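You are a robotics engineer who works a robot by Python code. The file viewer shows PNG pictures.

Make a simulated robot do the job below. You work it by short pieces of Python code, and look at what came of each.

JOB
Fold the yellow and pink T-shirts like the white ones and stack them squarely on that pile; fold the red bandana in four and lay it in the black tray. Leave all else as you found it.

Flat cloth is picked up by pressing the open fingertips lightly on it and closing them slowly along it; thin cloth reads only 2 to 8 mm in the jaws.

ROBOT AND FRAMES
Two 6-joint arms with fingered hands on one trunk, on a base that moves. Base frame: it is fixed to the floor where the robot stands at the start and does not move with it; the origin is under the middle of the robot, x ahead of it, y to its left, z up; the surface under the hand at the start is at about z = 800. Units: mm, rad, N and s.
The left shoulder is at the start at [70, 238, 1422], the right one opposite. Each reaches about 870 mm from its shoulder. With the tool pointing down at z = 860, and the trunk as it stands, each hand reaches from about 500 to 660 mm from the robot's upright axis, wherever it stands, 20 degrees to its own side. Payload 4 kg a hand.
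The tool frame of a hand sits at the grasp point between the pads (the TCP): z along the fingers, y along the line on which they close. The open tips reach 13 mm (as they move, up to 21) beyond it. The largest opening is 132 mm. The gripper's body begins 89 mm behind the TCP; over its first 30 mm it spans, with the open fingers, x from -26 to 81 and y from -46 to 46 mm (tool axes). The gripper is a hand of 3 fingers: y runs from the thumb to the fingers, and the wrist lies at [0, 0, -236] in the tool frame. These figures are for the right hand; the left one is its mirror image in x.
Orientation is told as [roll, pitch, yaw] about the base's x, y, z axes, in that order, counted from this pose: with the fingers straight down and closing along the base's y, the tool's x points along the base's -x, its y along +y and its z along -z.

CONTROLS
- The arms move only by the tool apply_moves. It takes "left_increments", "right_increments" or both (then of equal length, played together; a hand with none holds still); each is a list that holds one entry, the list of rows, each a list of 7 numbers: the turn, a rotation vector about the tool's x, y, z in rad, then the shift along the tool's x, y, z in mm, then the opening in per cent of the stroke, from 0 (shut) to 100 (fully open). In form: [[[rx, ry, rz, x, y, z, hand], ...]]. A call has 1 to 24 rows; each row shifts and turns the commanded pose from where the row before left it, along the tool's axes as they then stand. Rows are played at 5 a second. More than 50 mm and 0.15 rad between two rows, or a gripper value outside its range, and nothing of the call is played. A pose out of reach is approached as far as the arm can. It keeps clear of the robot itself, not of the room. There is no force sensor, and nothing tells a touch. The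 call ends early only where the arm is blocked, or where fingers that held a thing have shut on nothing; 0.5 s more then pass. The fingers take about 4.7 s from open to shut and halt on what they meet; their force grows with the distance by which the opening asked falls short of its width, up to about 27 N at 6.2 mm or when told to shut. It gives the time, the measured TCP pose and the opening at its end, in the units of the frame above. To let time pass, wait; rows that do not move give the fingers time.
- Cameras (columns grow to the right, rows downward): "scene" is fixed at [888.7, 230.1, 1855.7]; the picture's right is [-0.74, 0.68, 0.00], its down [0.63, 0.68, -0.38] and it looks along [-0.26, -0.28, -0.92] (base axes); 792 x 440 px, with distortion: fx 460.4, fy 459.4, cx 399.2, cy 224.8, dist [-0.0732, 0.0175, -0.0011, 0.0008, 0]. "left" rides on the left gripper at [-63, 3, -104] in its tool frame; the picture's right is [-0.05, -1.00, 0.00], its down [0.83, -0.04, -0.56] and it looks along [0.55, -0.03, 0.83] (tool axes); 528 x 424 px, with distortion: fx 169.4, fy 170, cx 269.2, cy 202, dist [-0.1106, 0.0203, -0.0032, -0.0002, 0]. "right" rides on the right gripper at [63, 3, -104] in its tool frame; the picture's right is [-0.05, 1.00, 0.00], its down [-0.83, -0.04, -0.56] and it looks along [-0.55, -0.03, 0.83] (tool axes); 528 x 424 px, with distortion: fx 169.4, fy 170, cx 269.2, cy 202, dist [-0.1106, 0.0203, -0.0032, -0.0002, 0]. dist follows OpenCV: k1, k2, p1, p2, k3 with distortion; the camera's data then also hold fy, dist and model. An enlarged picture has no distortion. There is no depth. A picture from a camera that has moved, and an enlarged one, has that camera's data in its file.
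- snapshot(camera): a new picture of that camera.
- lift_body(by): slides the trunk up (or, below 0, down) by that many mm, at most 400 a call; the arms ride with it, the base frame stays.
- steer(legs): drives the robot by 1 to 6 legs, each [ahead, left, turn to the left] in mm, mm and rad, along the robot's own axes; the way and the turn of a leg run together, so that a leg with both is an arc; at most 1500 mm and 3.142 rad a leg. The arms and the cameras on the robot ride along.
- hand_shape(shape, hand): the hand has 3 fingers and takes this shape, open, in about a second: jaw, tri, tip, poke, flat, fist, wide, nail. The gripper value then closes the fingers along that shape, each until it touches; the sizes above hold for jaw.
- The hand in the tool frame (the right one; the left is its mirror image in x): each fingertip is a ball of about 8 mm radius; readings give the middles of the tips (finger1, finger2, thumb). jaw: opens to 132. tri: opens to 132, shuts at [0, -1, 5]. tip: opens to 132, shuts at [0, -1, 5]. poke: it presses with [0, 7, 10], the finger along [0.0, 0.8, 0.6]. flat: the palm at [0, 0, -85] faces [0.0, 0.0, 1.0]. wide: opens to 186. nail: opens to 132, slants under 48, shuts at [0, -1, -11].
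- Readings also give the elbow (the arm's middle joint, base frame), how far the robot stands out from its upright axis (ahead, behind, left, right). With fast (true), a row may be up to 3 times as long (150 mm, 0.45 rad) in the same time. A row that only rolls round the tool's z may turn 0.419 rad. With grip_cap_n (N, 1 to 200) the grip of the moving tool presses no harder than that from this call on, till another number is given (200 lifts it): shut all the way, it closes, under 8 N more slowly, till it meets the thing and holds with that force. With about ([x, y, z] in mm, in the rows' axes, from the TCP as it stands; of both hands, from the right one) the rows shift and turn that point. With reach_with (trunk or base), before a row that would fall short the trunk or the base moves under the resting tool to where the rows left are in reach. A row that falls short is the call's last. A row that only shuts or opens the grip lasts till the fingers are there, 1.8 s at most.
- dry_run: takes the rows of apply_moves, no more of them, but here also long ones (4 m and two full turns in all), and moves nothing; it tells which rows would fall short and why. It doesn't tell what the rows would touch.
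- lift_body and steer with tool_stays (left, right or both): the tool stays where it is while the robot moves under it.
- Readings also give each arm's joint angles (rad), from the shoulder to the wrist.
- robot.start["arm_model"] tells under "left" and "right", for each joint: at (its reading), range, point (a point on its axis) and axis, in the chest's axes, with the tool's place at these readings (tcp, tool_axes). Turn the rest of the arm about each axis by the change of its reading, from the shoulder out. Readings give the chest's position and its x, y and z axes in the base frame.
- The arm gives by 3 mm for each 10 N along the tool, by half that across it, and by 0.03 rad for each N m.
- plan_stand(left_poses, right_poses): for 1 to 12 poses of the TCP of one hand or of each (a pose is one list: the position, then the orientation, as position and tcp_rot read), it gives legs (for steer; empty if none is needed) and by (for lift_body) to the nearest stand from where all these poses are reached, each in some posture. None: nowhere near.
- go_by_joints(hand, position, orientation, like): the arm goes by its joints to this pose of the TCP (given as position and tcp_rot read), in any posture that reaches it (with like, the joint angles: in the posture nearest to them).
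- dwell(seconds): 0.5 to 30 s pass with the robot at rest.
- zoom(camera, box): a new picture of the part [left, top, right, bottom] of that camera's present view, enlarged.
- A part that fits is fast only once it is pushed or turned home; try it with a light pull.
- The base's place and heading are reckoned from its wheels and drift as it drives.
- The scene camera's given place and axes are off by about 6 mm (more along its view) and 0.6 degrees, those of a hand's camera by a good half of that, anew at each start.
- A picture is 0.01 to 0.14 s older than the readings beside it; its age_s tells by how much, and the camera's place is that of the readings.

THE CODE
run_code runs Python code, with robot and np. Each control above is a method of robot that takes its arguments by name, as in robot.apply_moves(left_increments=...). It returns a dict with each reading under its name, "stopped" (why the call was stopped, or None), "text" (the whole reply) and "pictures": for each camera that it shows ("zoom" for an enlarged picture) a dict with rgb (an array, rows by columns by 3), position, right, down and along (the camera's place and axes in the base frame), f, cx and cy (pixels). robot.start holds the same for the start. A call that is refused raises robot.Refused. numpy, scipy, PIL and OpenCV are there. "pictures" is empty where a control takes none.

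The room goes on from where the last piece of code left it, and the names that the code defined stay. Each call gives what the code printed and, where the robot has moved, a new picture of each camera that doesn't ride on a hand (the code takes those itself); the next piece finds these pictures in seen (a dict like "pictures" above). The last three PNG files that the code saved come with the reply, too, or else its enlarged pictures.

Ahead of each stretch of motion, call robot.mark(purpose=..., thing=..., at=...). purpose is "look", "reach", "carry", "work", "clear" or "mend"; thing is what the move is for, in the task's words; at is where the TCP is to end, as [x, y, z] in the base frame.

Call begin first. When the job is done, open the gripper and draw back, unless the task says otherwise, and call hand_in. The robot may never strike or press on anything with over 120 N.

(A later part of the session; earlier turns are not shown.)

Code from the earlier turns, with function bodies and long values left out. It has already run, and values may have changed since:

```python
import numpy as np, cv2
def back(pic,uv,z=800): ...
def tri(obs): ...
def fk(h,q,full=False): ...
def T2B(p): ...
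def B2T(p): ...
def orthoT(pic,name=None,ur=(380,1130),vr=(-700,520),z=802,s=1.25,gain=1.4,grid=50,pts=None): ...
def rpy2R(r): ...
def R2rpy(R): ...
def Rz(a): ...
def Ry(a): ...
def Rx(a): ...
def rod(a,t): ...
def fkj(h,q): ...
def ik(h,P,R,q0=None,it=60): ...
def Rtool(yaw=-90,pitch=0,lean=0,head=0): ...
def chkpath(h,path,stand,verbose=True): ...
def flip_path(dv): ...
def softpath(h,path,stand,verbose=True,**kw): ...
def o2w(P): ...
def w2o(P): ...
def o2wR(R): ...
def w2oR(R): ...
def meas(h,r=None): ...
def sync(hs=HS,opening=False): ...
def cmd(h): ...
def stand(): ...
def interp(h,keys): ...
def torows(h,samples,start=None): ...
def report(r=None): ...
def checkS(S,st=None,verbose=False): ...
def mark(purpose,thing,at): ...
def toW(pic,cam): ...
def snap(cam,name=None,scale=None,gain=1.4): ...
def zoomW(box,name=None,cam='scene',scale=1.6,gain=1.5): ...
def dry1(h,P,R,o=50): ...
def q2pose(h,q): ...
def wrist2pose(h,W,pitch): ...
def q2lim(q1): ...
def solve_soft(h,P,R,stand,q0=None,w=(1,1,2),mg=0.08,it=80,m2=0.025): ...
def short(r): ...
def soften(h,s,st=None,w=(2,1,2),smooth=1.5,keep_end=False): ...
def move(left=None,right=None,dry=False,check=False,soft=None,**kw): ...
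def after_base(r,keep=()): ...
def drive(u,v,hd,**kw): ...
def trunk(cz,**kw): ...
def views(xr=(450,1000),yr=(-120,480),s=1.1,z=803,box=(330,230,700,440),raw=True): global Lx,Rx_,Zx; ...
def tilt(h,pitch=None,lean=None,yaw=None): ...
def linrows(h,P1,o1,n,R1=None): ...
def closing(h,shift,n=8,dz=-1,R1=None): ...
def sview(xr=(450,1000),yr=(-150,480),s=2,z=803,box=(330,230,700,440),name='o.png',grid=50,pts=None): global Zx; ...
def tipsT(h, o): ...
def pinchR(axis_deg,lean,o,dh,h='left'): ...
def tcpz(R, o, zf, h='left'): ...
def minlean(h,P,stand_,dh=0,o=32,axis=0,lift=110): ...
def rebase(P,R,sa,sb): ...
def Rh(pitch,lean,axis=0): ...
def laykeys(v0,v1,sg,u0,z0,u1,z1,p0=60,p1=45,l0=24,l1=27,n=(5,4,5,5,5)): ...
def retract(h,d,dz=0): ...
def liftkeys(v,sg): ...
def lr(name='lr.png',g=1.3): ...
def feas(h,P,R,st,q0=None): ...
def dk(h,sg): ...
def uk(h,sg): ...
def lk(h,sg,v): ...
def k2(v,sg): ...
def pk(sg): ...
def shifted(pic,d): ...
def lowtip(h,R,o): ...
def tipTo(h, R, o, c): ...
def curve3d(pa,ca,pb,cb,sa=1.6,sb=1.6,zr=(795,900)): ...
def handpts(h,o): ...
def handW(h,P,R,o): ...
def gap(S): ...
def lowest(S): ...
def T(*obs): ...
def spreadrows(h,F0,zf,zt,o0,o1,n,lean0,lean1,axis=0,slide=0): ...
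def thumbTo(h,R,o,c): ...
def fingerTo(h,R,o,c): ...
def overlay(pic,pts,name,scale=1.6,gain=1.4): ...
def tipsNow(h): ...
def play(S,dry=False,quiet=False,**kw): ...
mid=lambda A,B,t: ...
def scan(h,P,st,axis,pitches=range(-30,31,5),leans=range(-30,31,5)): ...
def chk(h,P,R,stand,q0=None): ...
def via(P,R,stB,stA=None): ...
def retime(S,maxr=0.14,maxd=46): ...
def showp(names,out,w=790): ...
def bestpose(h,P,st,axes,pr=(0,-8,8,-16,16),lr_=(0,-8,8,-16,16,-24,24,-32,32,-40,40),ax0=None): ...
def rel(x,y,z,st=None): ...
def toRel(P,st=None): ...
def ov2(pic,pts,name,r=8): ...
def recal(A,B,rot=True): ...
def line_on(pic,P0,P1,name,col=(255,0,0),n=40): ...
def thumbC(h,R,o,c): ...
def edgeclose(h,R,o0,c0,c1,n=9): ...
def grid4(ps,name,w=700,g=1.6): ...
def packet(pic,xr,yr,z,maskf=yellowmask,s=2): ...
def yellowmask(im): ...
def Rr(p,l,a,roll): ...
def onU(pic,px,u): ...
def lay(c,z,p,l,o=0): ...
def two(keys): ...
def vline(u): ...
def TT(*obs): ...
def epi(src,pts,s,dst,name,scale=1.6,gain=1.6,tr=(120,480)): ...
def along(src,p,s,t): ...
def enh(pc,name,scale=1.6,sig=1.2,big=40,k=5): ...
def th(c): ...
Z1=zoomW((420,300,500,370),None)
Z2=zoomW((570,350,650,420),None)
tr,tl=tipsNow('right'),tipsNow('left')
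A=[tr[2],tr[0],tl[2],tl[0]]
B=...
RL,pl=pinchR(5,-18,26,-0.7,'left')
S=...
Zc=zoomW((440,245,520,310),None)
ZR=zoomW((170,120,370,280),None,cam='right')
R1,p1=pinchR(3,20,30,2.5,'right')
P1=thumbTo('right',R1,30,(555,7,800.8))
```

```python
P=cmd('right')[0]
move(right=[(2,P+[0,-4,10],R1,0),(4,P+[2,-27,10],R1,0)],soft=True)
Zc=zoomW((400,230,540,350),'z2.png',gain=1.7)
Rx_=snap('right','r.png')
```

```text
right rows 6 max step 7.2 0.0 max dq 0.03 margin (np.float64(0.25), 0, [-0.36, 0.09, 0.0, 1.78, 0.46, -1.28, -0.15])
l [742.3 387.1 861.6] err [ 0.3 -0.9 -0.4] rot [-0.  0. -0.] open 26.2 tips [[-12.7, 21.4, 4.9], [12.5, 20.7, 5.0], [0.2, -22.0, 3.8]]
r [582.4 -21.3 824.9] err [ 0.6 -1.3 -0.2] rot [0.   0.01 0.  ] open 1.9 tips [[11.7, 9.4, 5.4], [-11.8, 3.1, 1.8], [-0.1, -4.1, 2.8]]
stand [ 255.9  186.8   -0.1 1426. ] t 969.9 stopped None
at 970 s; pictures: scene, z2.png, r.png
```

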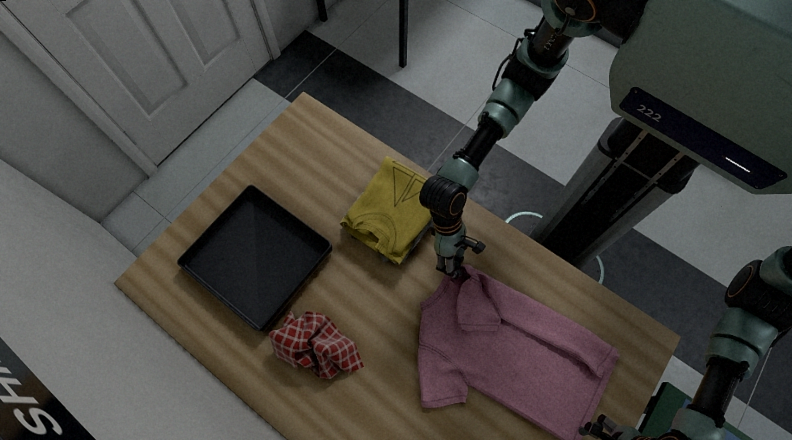

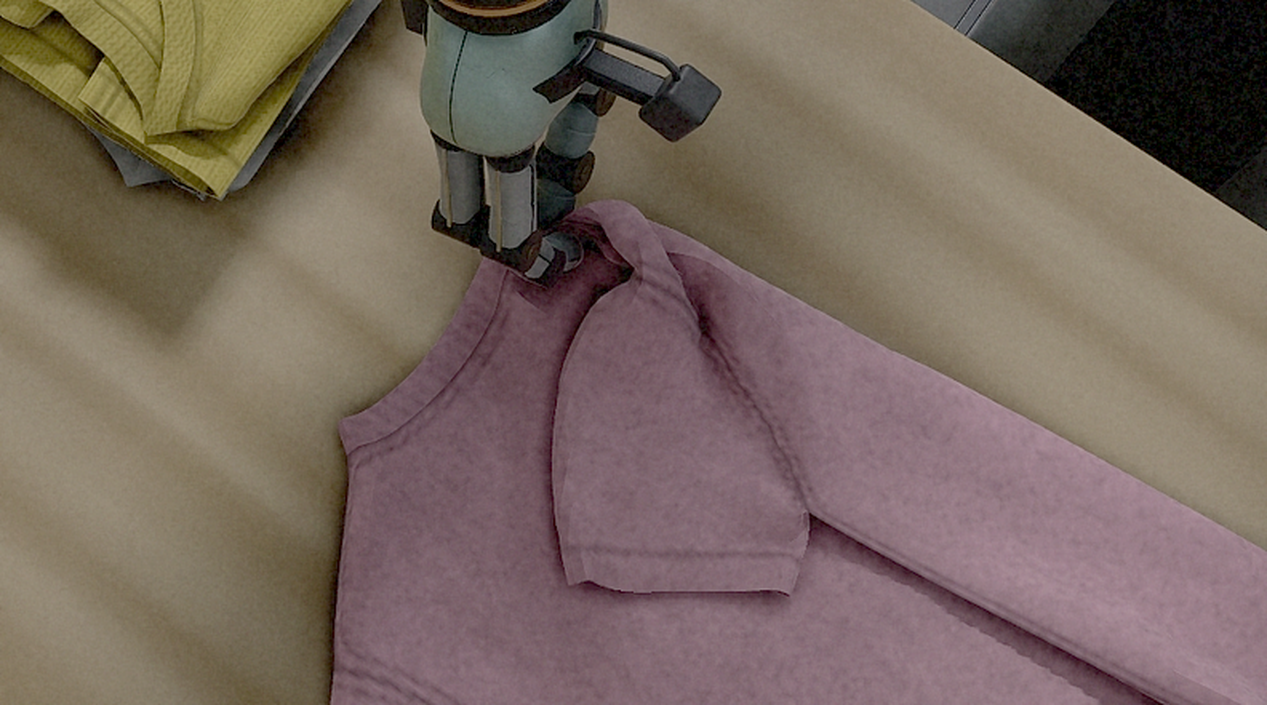

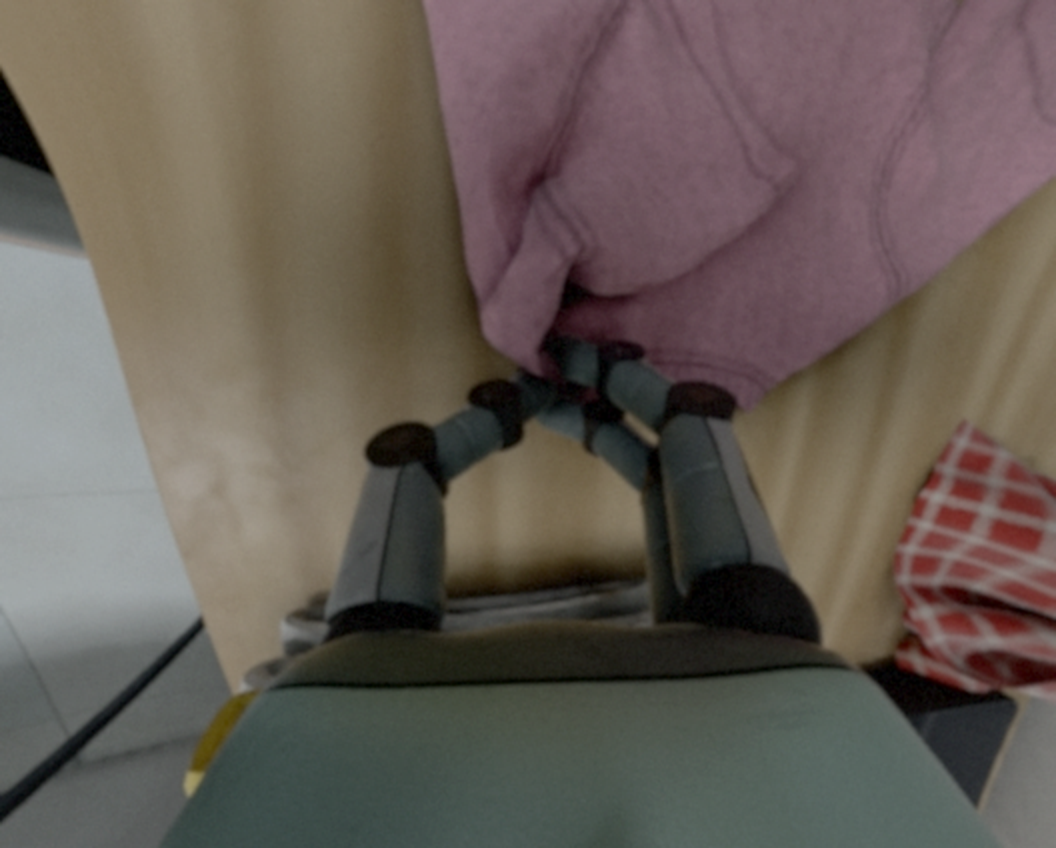

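```python
P=cmd('right')[0]
mark('clear','pink T-shirt',(800,70,890))
RR,pr=pinchR(5,24,26,-0.7,'right'); print(pr)
S=move(right=[(2,P+[-3,0,-7],R1,0),(3,P+[-5,-1,-6],R1,24/1.32),(3,P+[-2,-12,38],R1,26/1.32),(10,(835,70,885),RR,26/1.32)],soft=True,check=True)
print(lowest(S))
play(S)
Zc=zoomW((400,230,540,350),'z2.png',gain=1.7)
views(xr=(480,950),yr=(-100,480),s=1.2,box=(330,200,700,440),raw=False)
```

```text
7.3653191794735235
right rows 18 max step 38.7 0.013 max dq 0.15 margin (np.float64(0.14), 16, [0.44, -0.04, 0.0, 1.06, 0.39, -1.42, -0.14])
{'right': [807, 803, 804, 803, 803, 814, 834, 847, 851, 855, 858, 861, 863, 865, 867, 868, 869, 870]}
l [742.1 387.3 861.7] err [ 0.1 -0.7 -0.3] rot [-0.01  0.   -0.  ] open 26.2 tips [[-12.7, 21.4, 4.9], [12.5, 20.7, 5.0], [0.2, -22.0, 3.8]]
r [835.3  68.8 884.3] err [ 0.3 -1.2 -0.7] rot [ 0.  0. -0.] open 25.4 tips [[11.8, 21.2, 5.2], [-11.9, 20.9, 5.5], [0.3, -22.1, 4.3]]
stand [ 255.9  186.8   -0.1 1426. ] t 975.1 stopped None
at 975 s; pictures: scene, z2.png, z1.png, o.png
```

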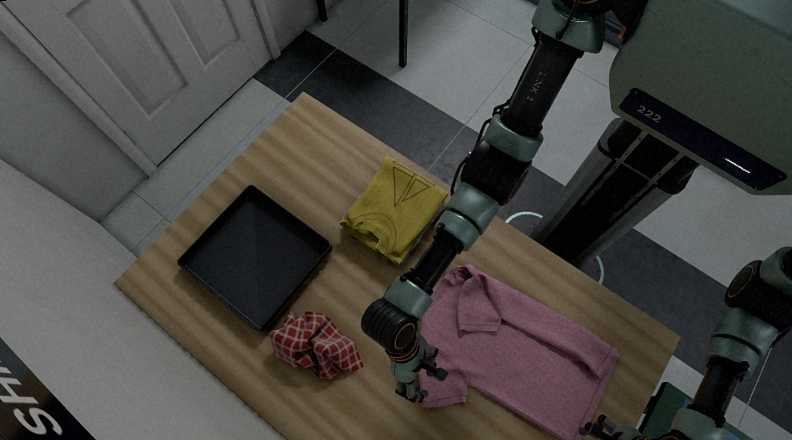

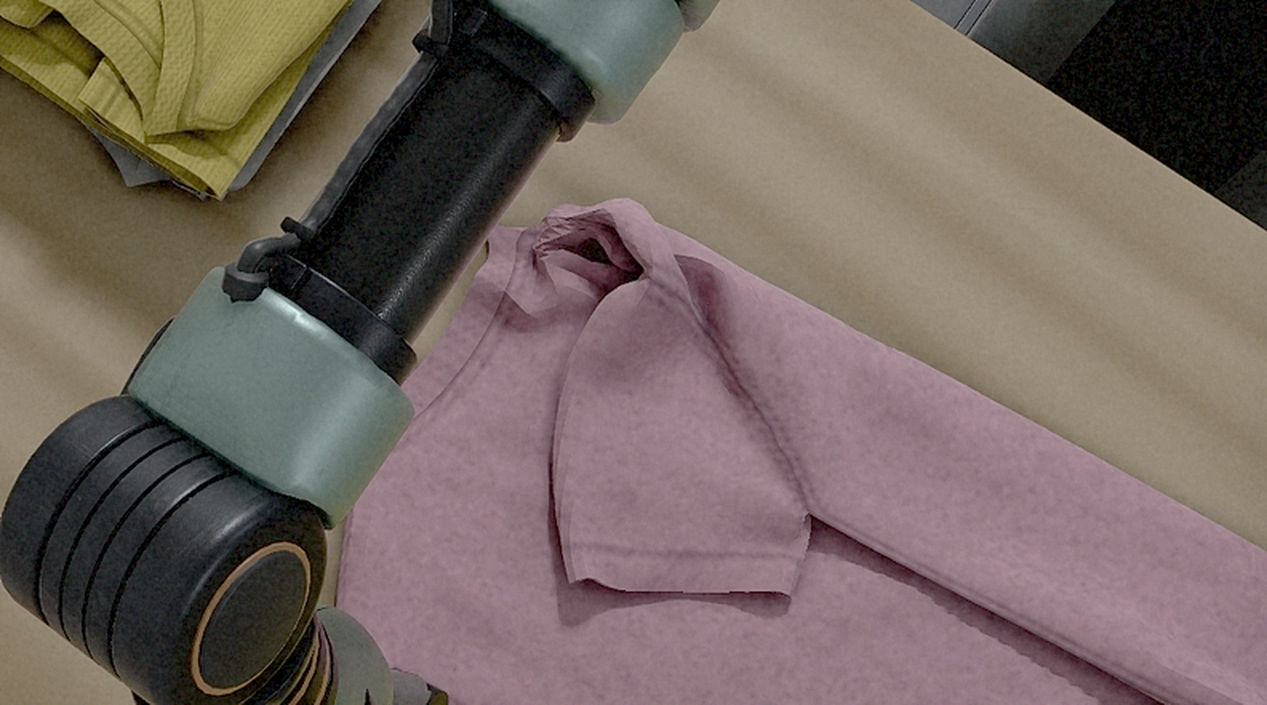

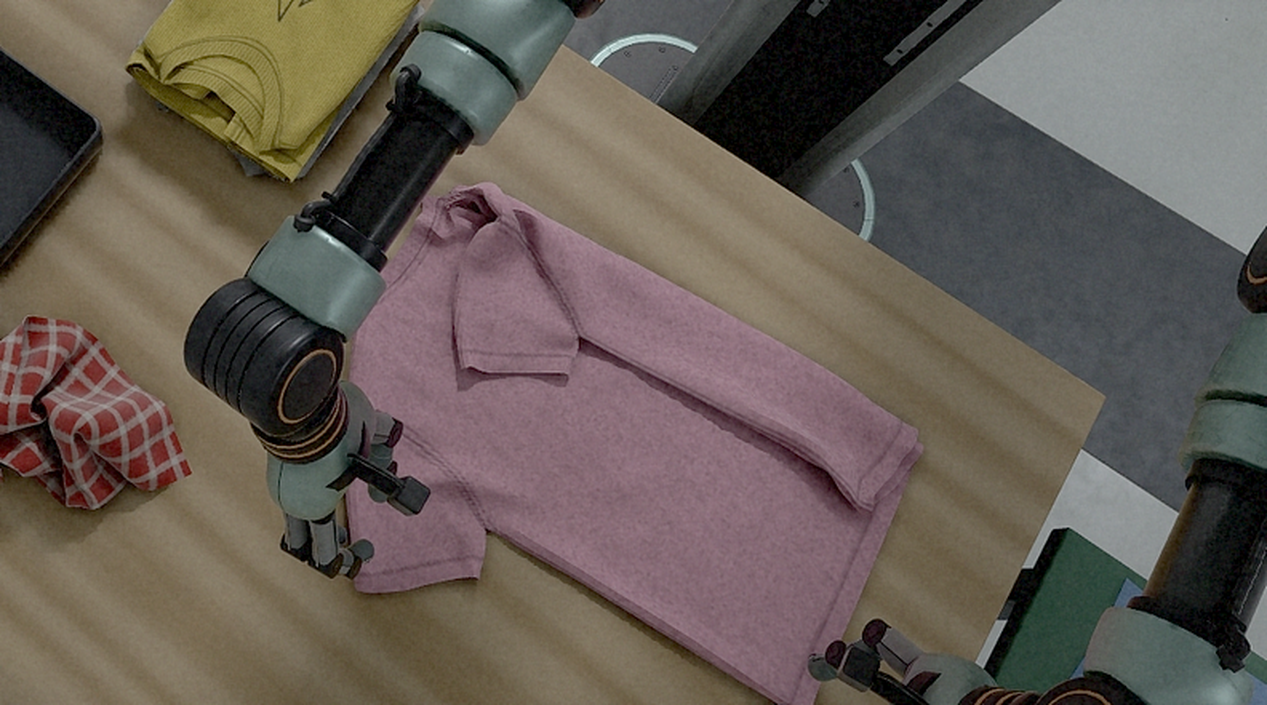

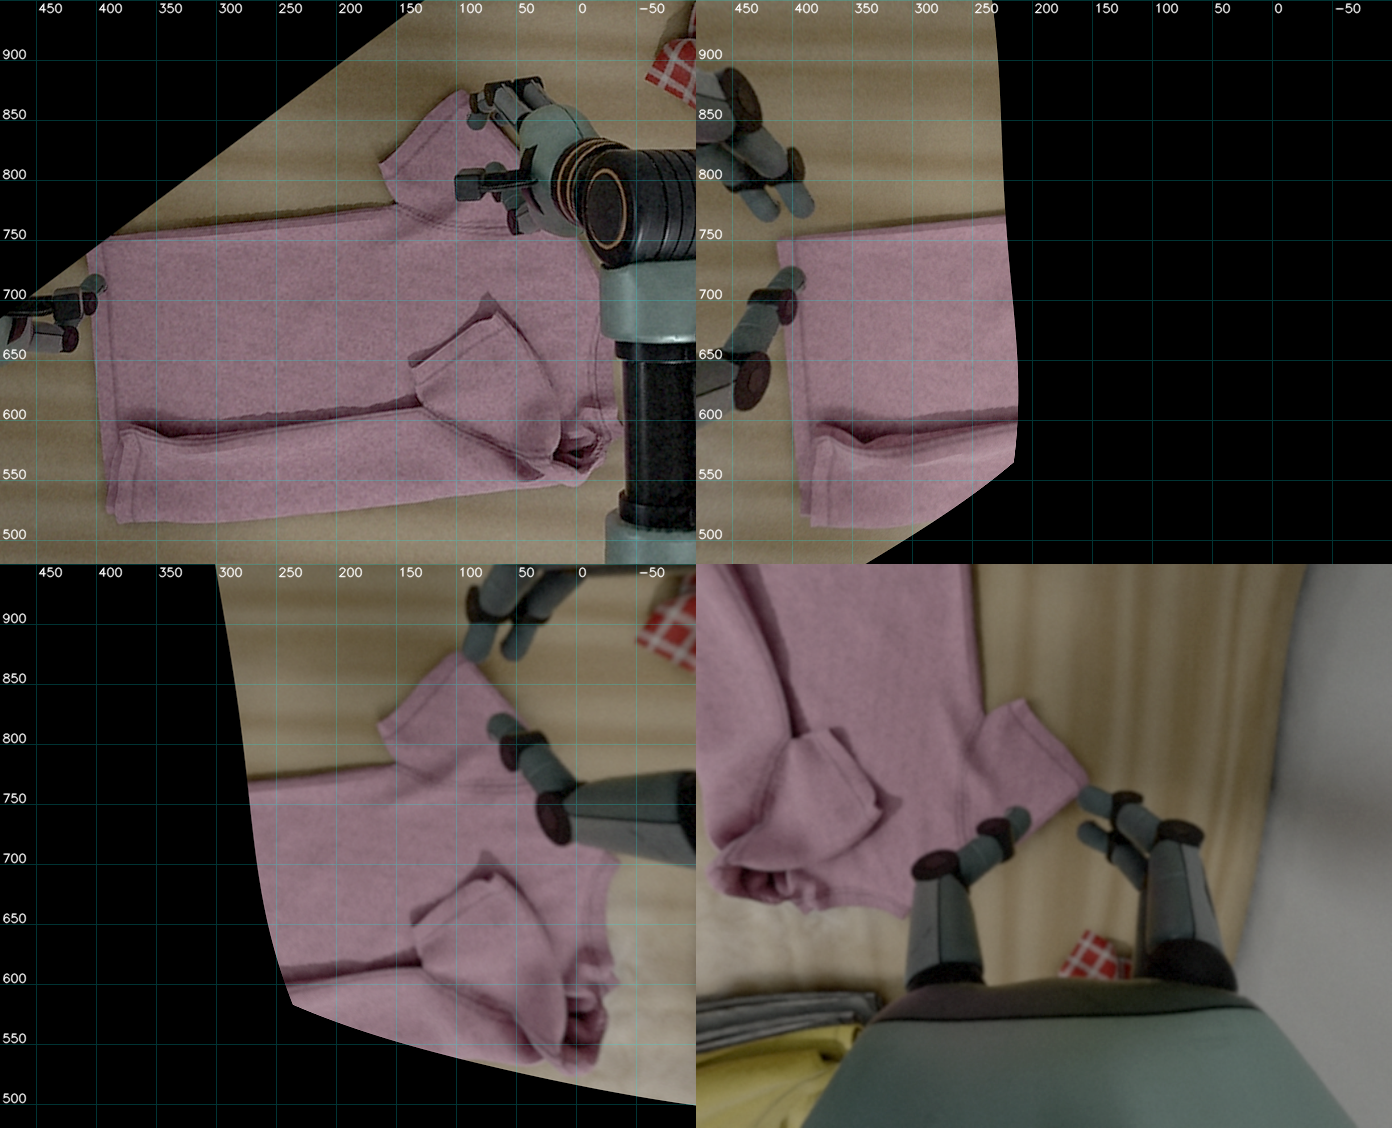

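```python
RL,pl=pinchR(5.5,-18,26,-0.7,'left'); RR,pr=pinchR(5.5,24,26,-0.7,'right')
PL=thumbTo('left',RL,26,(725,384,801.2)); PR=thumbTo('right',RR,26,(848,92,800.6))
print(PL,PR,feas('left',PL,RL,stand()),feas('right',PR,RR,stand()), feas('right',PR+[8,0,-2],RR,stand()))
q,e,mg=chk('right',PR+[8,0,-2],RR,stand()); print(q,e)
ZR=zoomW((200,90,380,250),None,cam='right'); overlay(ZR,list(PR+tipsT('right',26)@RR.T),'z1.png')
ZL=zoomW((170,120,370,280),None,cam='left'); overlay(ZL,list(PL+tipsT('left',26)@RL.T),'z2.png')
```

```text
[746.03 387.14 814.84] [869.14  92.56 814.64] True False False
[ 0.96 -0.07  0.   -0.07  0.47 -0.84 -0.36] 31.7771485355143
at 975 s; pictures: z1.png, z2.png
```

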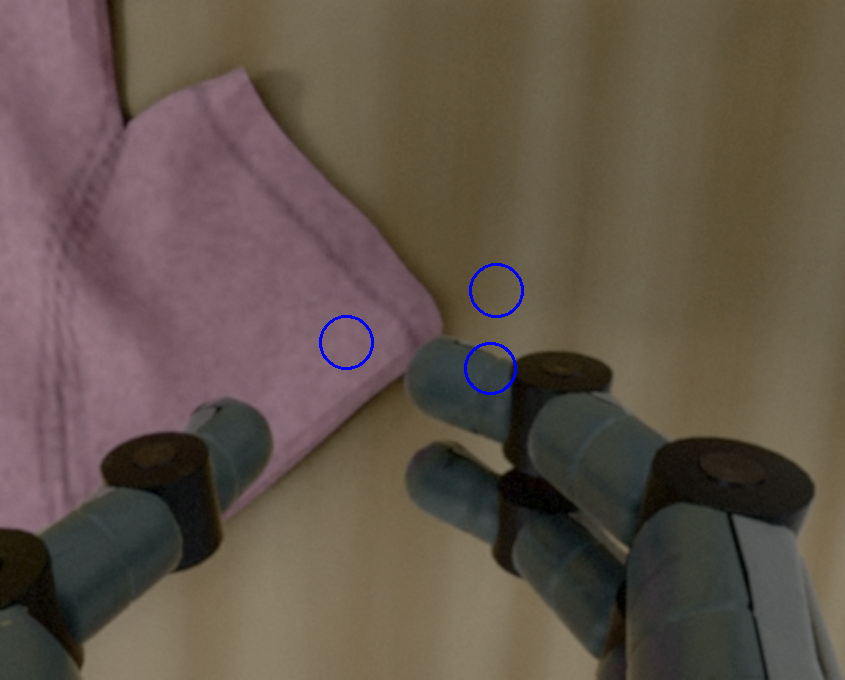

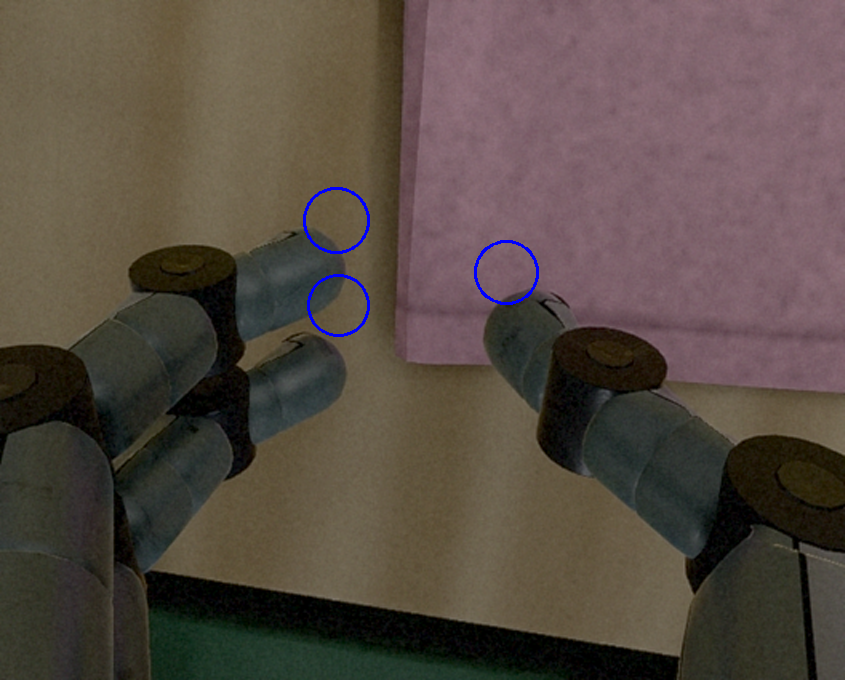

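```python
st=(255.9,186.8,-0.1,1350)
for ln in (12,16,20):
    RR,pr=pinchR(5.5,ln,26,-0.7,'right'); PR=thumbTo('right',RR,26,(848,96,800.6))
    q,e,mg=chk('right',PR+[8,0,-2],RR,st); print(ln,np.round(q,2),round(e,1),np.round(mg,2),feas('right',PR+[8,0,-2],RR,st))
print(feas('left',PL,RL,st),feas('left',*cmd('left')[:2],st),feas('right',*cmd('right')[:2],st))
# peak poses
for P,R,h in [((718,82,950),Rh(30,26,5.5),'right'),((688,378,862),Rh(30,-24,5.5),'left')]:
    print(h,feas(h,P,R,st),feas(h,P,R,(70,185,0,1350)))
for P,R,h in [((565,68,832),Rh(56,28,5.5),'right'),((625,372,828),Rh(56,-26,5.5),'left')]:
    print(h,feas(h,P,R,st),feas(h,P,R,(120,185,0,1350)),feas(h,P,R,(70,185,0,1350)))
```

```text
12 [ 0.79 -0.16  0.    0.53  0.1  -1.24 -0.02] 0.0 [1.94 0.11 9.   0.49 2.76 0.76 2.98] True
16 [ 0.76 -0.14  0.    0.57  0.19 -1.25 -0.07] 0.0 [1.91 0.12 9.   0.53 2.67 0.76 2.93] True
20 [ 0.74 -0.11  0.    0.58  0.29 -1.24 -0.13] 0.0 [1.89 0.15 9.   0.55 2.58 0.76 2.87] True
True True True
right True True
left True True
right True True True
left True True True
at 975 s; pictures: none, as the robot has not moved
```

```python
RR,pr=pinchR(5.5,15,26,-0.7,'right'); PR=thumbTo('right',RR,26,(848,96,800.6))
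RL,pl=pinchR(5.5,-14,26,-0.7,'left'); PL=thumbTo('left',RL,26,(725,384,801.2))
mark('reach','pink T-shirt',PR)
trunk(1350,tool_stays='both')
o=26/1.32
S=move(right=[(4,PR+[0,0,22],RR,o),(3,PR,RR,o)],left=[(4,PL+[0,0,20],RL,o),(3,PL,RL,o)],soft=True,check=True)
print(lowest(S)); play(S)
mark('work','pink T-shirt',PR+[8,1,-1.5])
play({'right':closing('right',(6,0.6),8,dz=-1.5),'left':closing('left',(6,0.6),8,dz=-1.5)})
views(xr=(480,950),yr=(-100,480),s=1.2,box=(330,200,700,440),raw=False);lr()
```

```text
l [742.6 387.3 862.1] err [0. 0. 0.] rot [0. 0. 0.] open 26.2 tips [[-12.7, 21.4, 4.9], [12.5, 20.7, 5.0], [0.2, -22.0, 3.8]]
r [836.2  69.7 884.4] err [0. 0. 0.] rot [0. 0. 0.] open 25.4 tips [[11.8, 21.2, 5.2], [-11.9, 20.9, 5.5], [0.3, -22.1, 4.3]]
stand [ 255.9  186.8   -0.1 1349.9] t 977.0 stopped None
left rows 7 max step 8.3 0.027 max dq 0.05 margin (np.float64(0.21), 3, [0.16, 0.05, 0.0, 1.58, 0.29, -1.63, 0.11])
right rows 7 max step 19.8 0.055 max dq 0.14 margin (np.float64(0.08), 2, [0.63, -0.14, 0.0, 0.9, 0.17, -1.45, -0.04])
{'left': [843, 836, 827, 820, 812, 804, 800], 'right': [861, 847, 833, 821, 812, 804, 799]}
l [744.7 387.2 816.8] err [-1.4  0.3  2.3] rot [ 0. -0.  0.] open 26.2 tips [[-12.7, 21.4, 4.9], [12.5, 20.7, 5.0], [0.6, -21.2, 4.7]]
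r [869.2  97.  817.4] err [-0.1 -0.1  3.4] rot [-0. -0. -0.] open 25.9 tips [[11.8, 21.2, 5.2], [-11.9, 20.9, 5.5], [0.3, -22.1, 4.3]]
stand [ 255.9  186.8   -0.1 1350.2] t 978.8 stopped None
l [751.3 388.4 814.7] err [-0.9  0.9  1.7] rot [ 0.01 -0.01  0.  ] open 1.1 tips [[-12.1, 2.9, 2.8], [12.7, 6.4, 2.9], [0.1, -5.1, 2.4]]
r [877.1  96.9 816.2] err [ 1.8 -0.8  3.7] rot [-0.   -0.01 -0.  ] open 0.0 tips [[12.5, -0.1, 5.0], [-12.3, 1.3, 4.4], [-0.2, -0.2, 2.6]]
stand [ 256.   186.8   -0.1 1350. ] t 983.8 stopped None
at 984 s; pictures: scene, z1.png, o.png, lr.png
```

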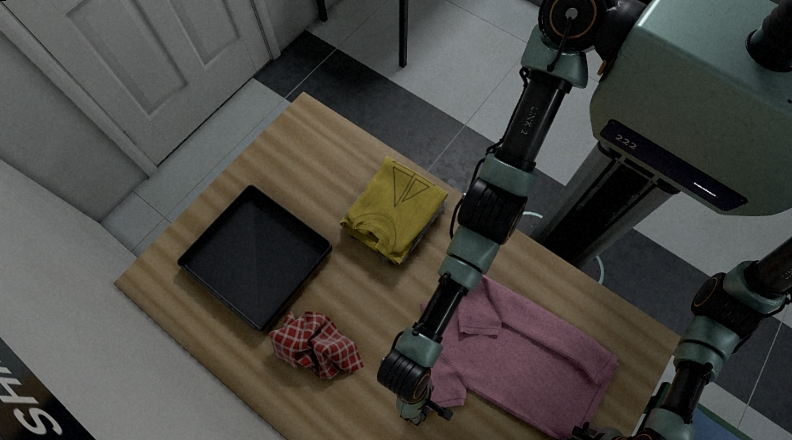

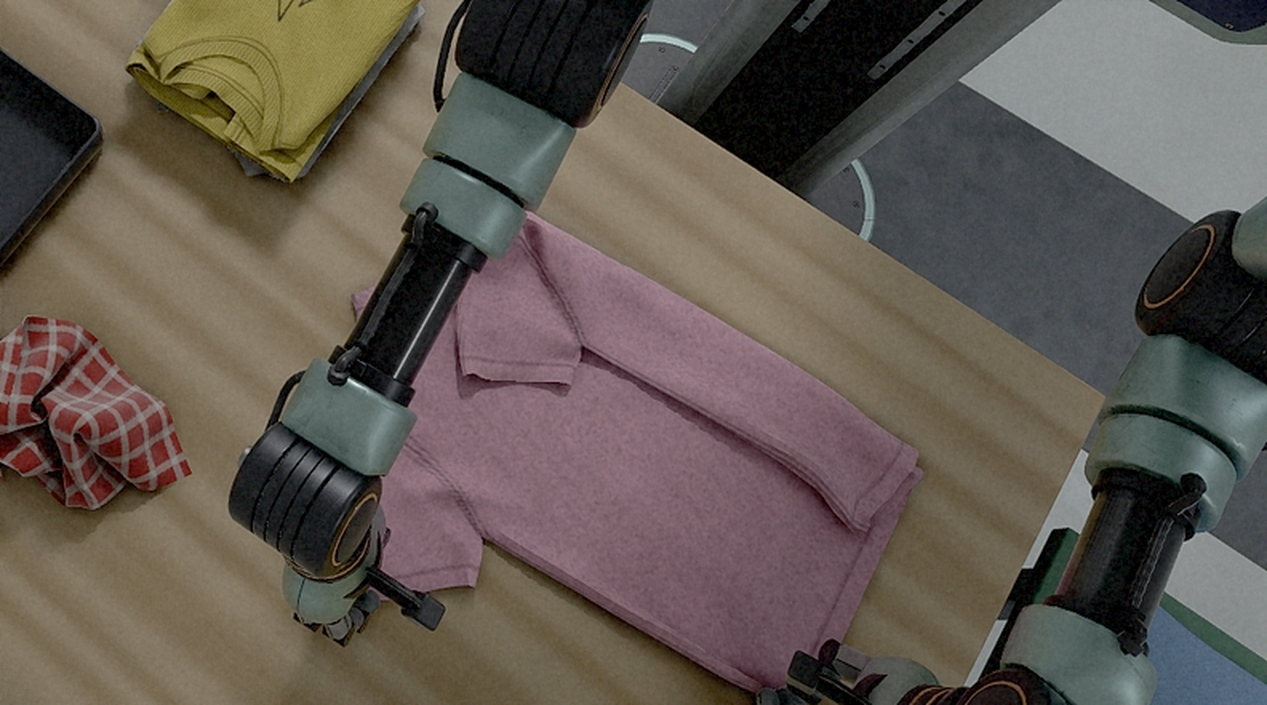

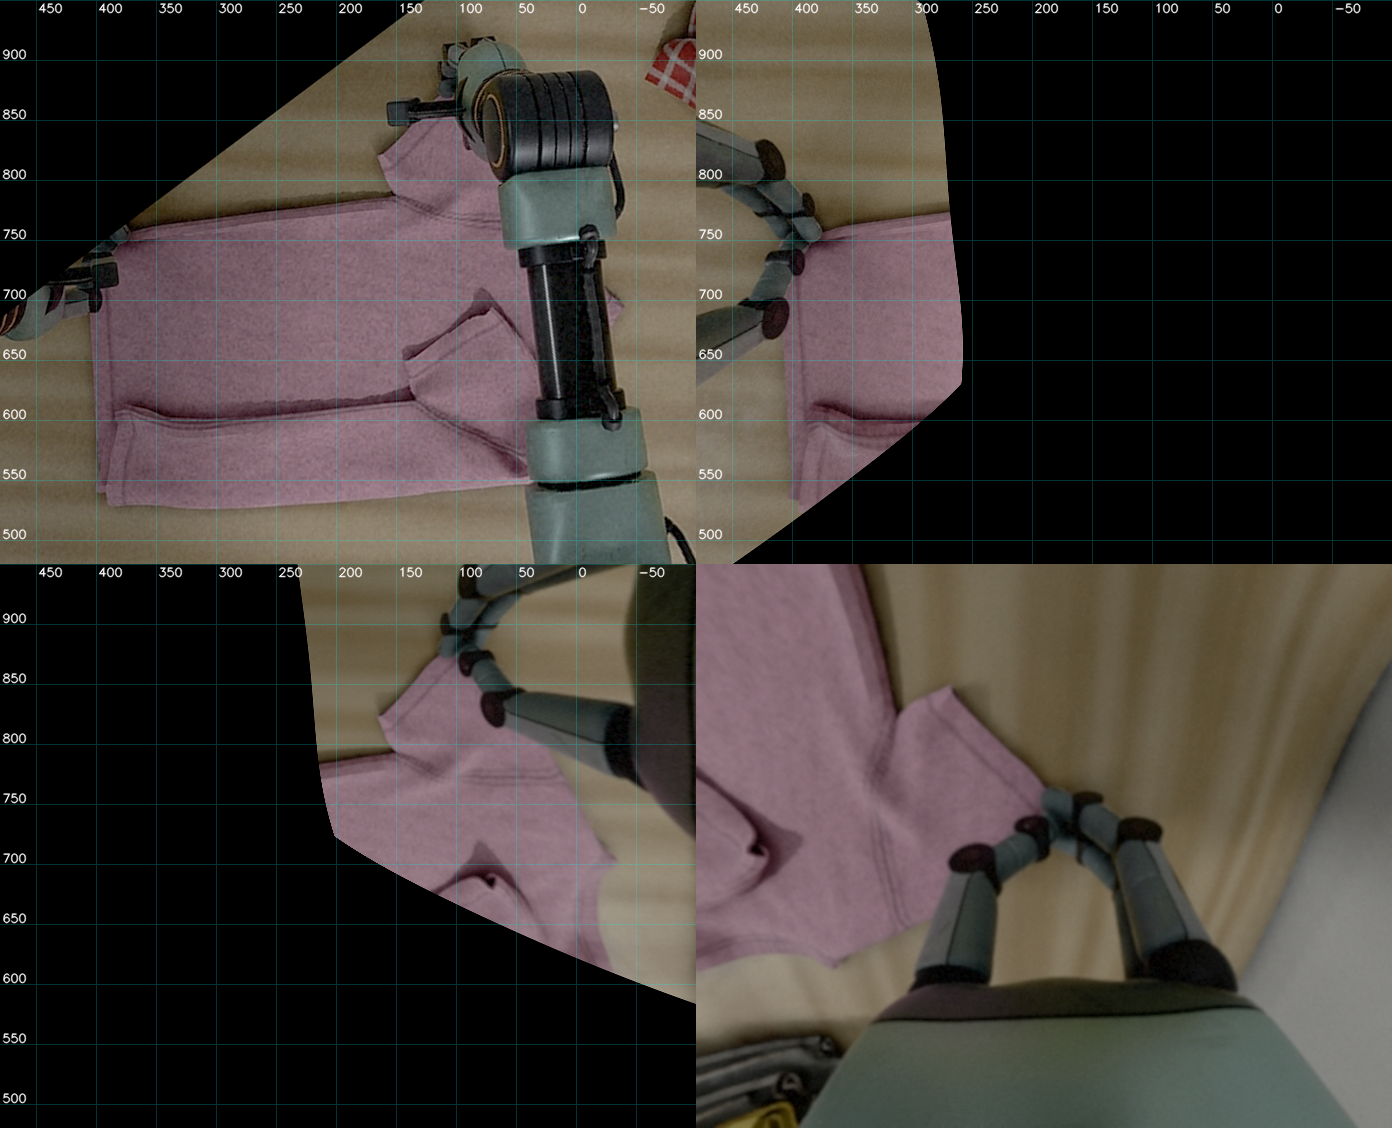

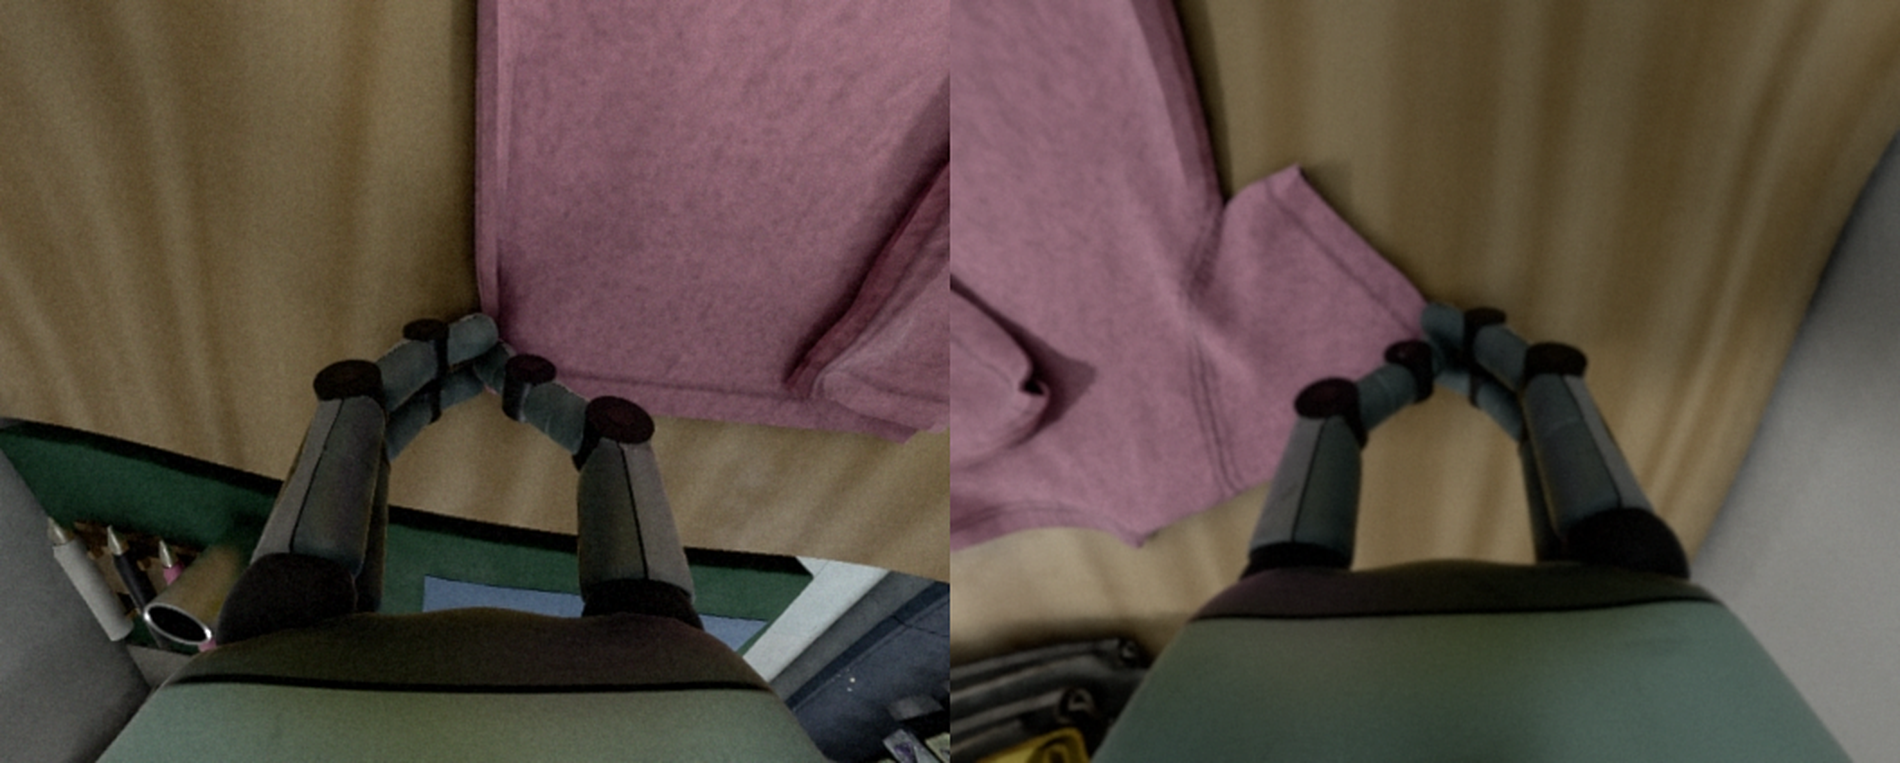

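```python
for ax,ln in ((33,4),(33,0),(25,5),(40,0)):
    RR,pr=pinchR(ax,ln,26,-0.7,'right'); PR=thumbTo('right',RR,26,(848,96,801))
    q,e,mg=chk('right',PR+[5,3,-2],RR,stand()); print(ax,ln,round(pr,1),np.round(q,2),round(e,1),np.round(mg,2),feas('right',PR+[5,3,-2],RR,stand()))
RR,pr=pinchR(33,4,26,-0.7,'right'); PR=thumbTo('right',RR,26,(848,96,801))
mark('mend','pink T-shirt',PR)
P=cmd('right')[0]
S=move(right=[(2,P+[0,0,14],cmd('right')[1],8/1.32),(4,PR+[0,0,22],RR,26/1.32)],soft=True,check=True)
print(lowest(S)); play(S)
ZR=zoomW((190,110,370,260),None,cam='right'); overlay(ZR,list(PR+tipsT('right',26)@RR.T),'z1.png')
```

```text
33 4 2.2 [ 0.94 -0.23  0.    0.24 -0.06 -1.18 -0.37] 5.7 [2.03 0.08 9.   0.2  2.8  0.82 2.63] False
33 0 1.1 [ 0.94 -0.25  0.    0.23 -0.15 -1.17 -0.31] 4.2 [2.03 0.05 9.   0.19 2.71 0.83 2.69] False
25 5 2.5 [ 1.   -0.22  0.    0.11 -0.02 -1.11 -0.25] 2.2 [1.96 0.1  9.   0.08 2.84 0.9  2.75] False
40 0 1.1 [ 0.93 -0.26  0.    0.24 -0.15 -1.18 -0.43] 3.2 [2.03 0.04 9.   0.21 2.71 0.83 2.57] False
right rows 6 max step 7.2 0.173 max dq 0.12 margin (np.float64(0.04), 5, [0.8, -0.24, 0.0, 0.58, -0.09, -1.39, -0.39])
{'right': [804, 812, 815, 818, 820, 822]}
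l [751.6 388.4 814.7] err [-0.6  0.9  1.7] rot [ 0.01 -0.01  0.  ] open 1.1 tips [[-12.1, 2.9, 2.8], [12.7, 6.4, 2.9], [0.1, -5.1, 2.4]]
r [866.  106.7 835.6] err [-0.3 -0.9  0.2] rot [-0.01 -0.    0.01] open 26.2 tips [[12.7, 21.6, 4.8], [-11.8, 21.1, 5.7], [0.1, -22.4, 5.0]]
stand [ 255.9  186.8   -0.1 1349.9] t 986.3 stopped None
at 986 s; pictures: scene, z1.png
```

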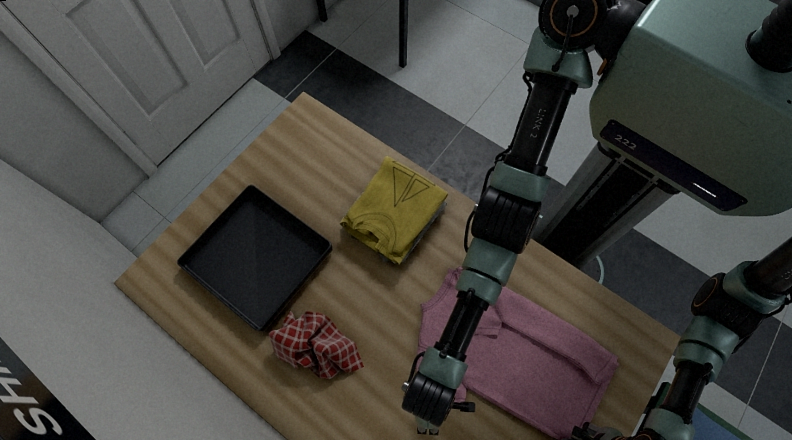

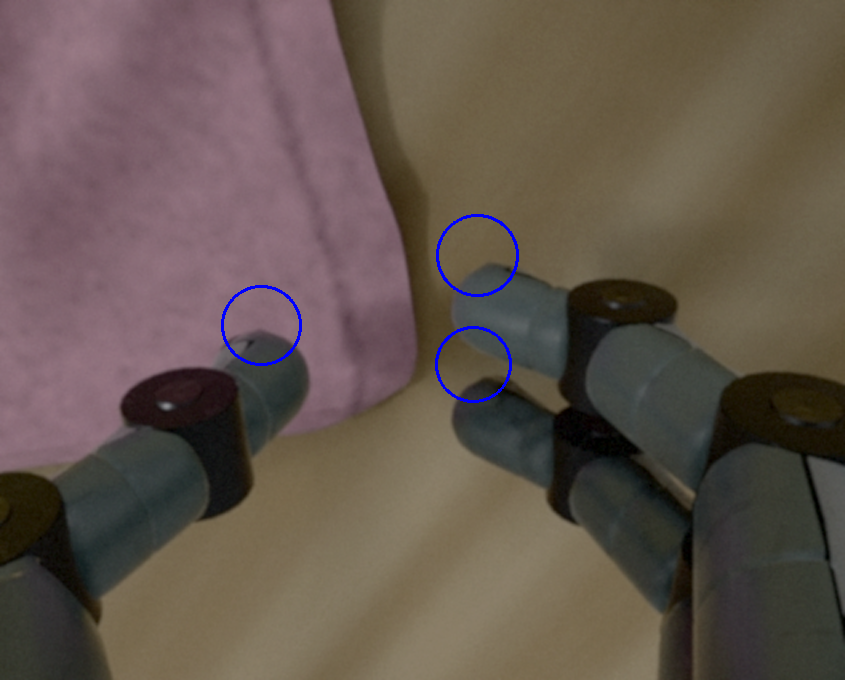

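```python
trunk(1324,tool_stays='both')
PR=thumbTo('right',RR,26,(846,99,800.6))
q,e,mg=chk('right',PR+[4,3,-2],RR,stand()); print(np.round(q,2),e,np.round(mg,2))
move(right=[(4,PR,RR,26/1.32)],soft=True)
print(tipsNow('right'))
mark('work','pink T-shirt',PR+[4,3,-1.5])
play({'right':closing('right',(4,2.6),8,dz=-1.5)})
Rx_=snap('right','r.png')
```

```text
l [751.7 388.5 814.7] err [0. 0. 0.] rot [0. 0. 0.] open 0.8 tips [[-12.1, 2.9, 2.8], [12.7, 6.4, 2.9], [0.1, -5.1, 2.4]]
r [865.5 106.6 835.9] err [0. 0. 0.] rot [0. 0. 0.] open 26.2 tips [[12.7, 21.6, 4.8], [-11.8, 21.1, 5.7], [0.1, -22.4, 5.0]]
stand [ 255.9  186.8   -0.1 1323.5] t 989.5 stopped None
[ 0.82 -0.24  0.    0.54 -0.09 -1.37 -0.38] 0.014252061502674331 [1.97 0.03 9.   0.5  2.77 0.64 2.62]
right rows 4 max step 7.3 0.019 max dq 0.04 margin (np.float64(0.02), 0, [0.77, -0.24, 0.0, 0.7, -0.08, -1.49, -0.4])
l [751.7 388.4 814.7] err [-0.  -0.1  0. ] rot [0. 0. 0.] open 0.8 tips [[-12.1, 2.9, 2.8], [12.7, 6.4, 2.9], [0.1, -5.1, 2.4]]
r [865.1 110.3 815.5] err [ 0.8 -0.3  2.5] rot [0.   0.01 0.  ] open 27.0 tips [[12.7, 21.6, 4.8], [-11.8, 21.1, 5.7], [0.1, -22.4, 5.0]]
stand [ 256.   186.8   -0.1 1324.1] t 991.1 stopped None
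[[876.04 133.09 812.55]
 [889.02 112.53 809.36]
 [846.14  98.55 809.86]]
l [751.7 388.5 814.7] err [0. 0. 0.] rot [-0. -0. -0.] open 0.8 tips [[-12.1, 2.9, 2.8], [12.4, 4.8, 2.8], [-0.3, -3.5, 1.8]]
r [869.1 113.5 813.2] err [0.9 0.4 1.7] rot [ 0. -0.  0.] open 4.9 tips [[11.8, 4.5, 2.8], [-11.4, 5.3, 3.1], [-0.1, -5.5, 1.5]]
stand [ 255.9  186.8   -0.1 1324. ] t 994.1 stopped None
at 994 s; pictures: scene, r.png
```

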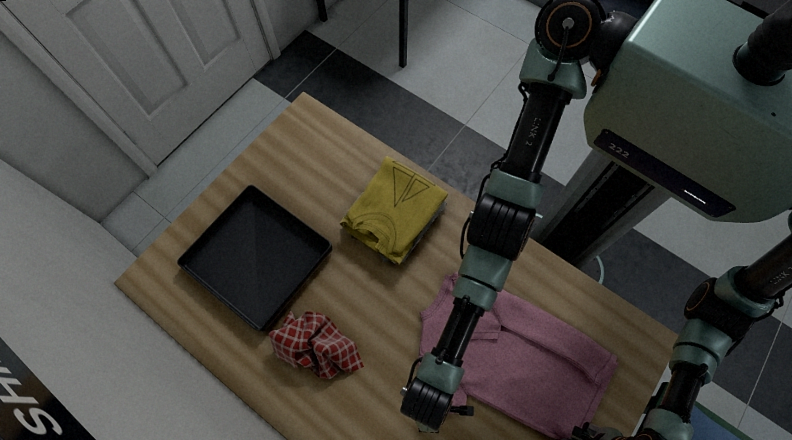

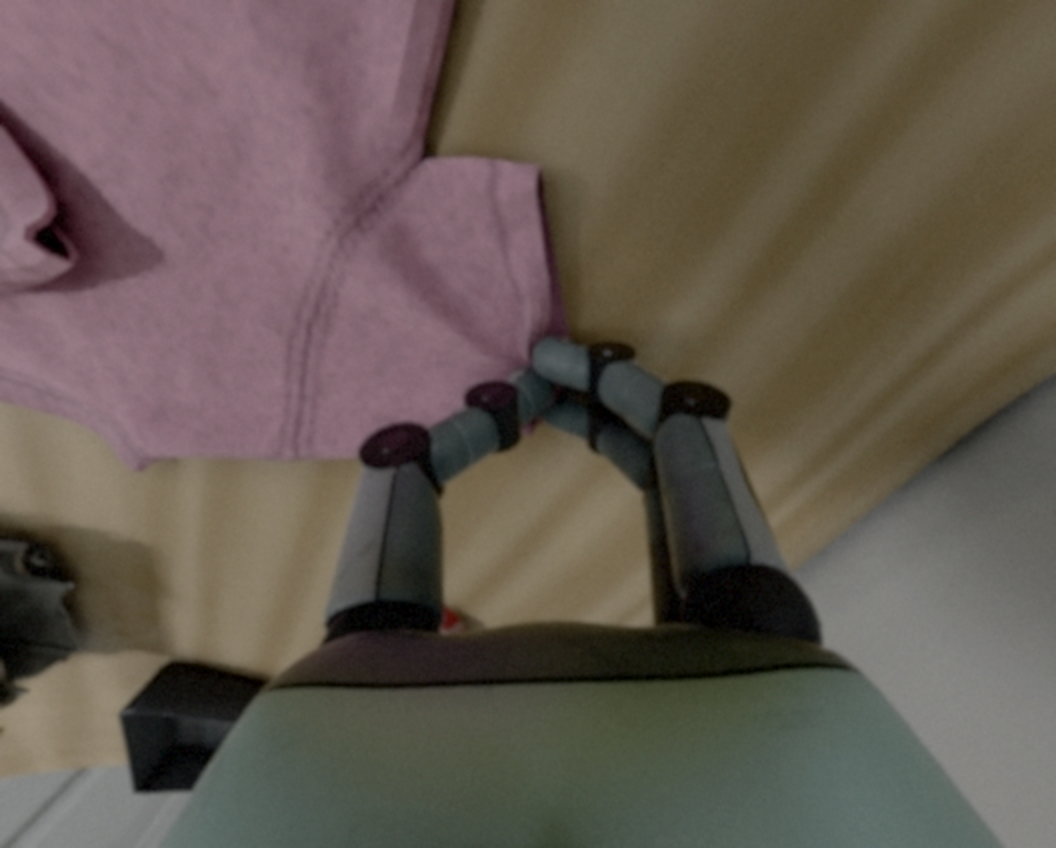

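```python
views(xr=(480,950),yr=(-100,480),s=1.4,box=(330,200,700,440),raw=False)
ZL=zoomW((200,140,340,260),'z2.png',cam='left',gain=1.7)
```

```text
at 998 s; pictures: z1.png, o.png, z2.png
```

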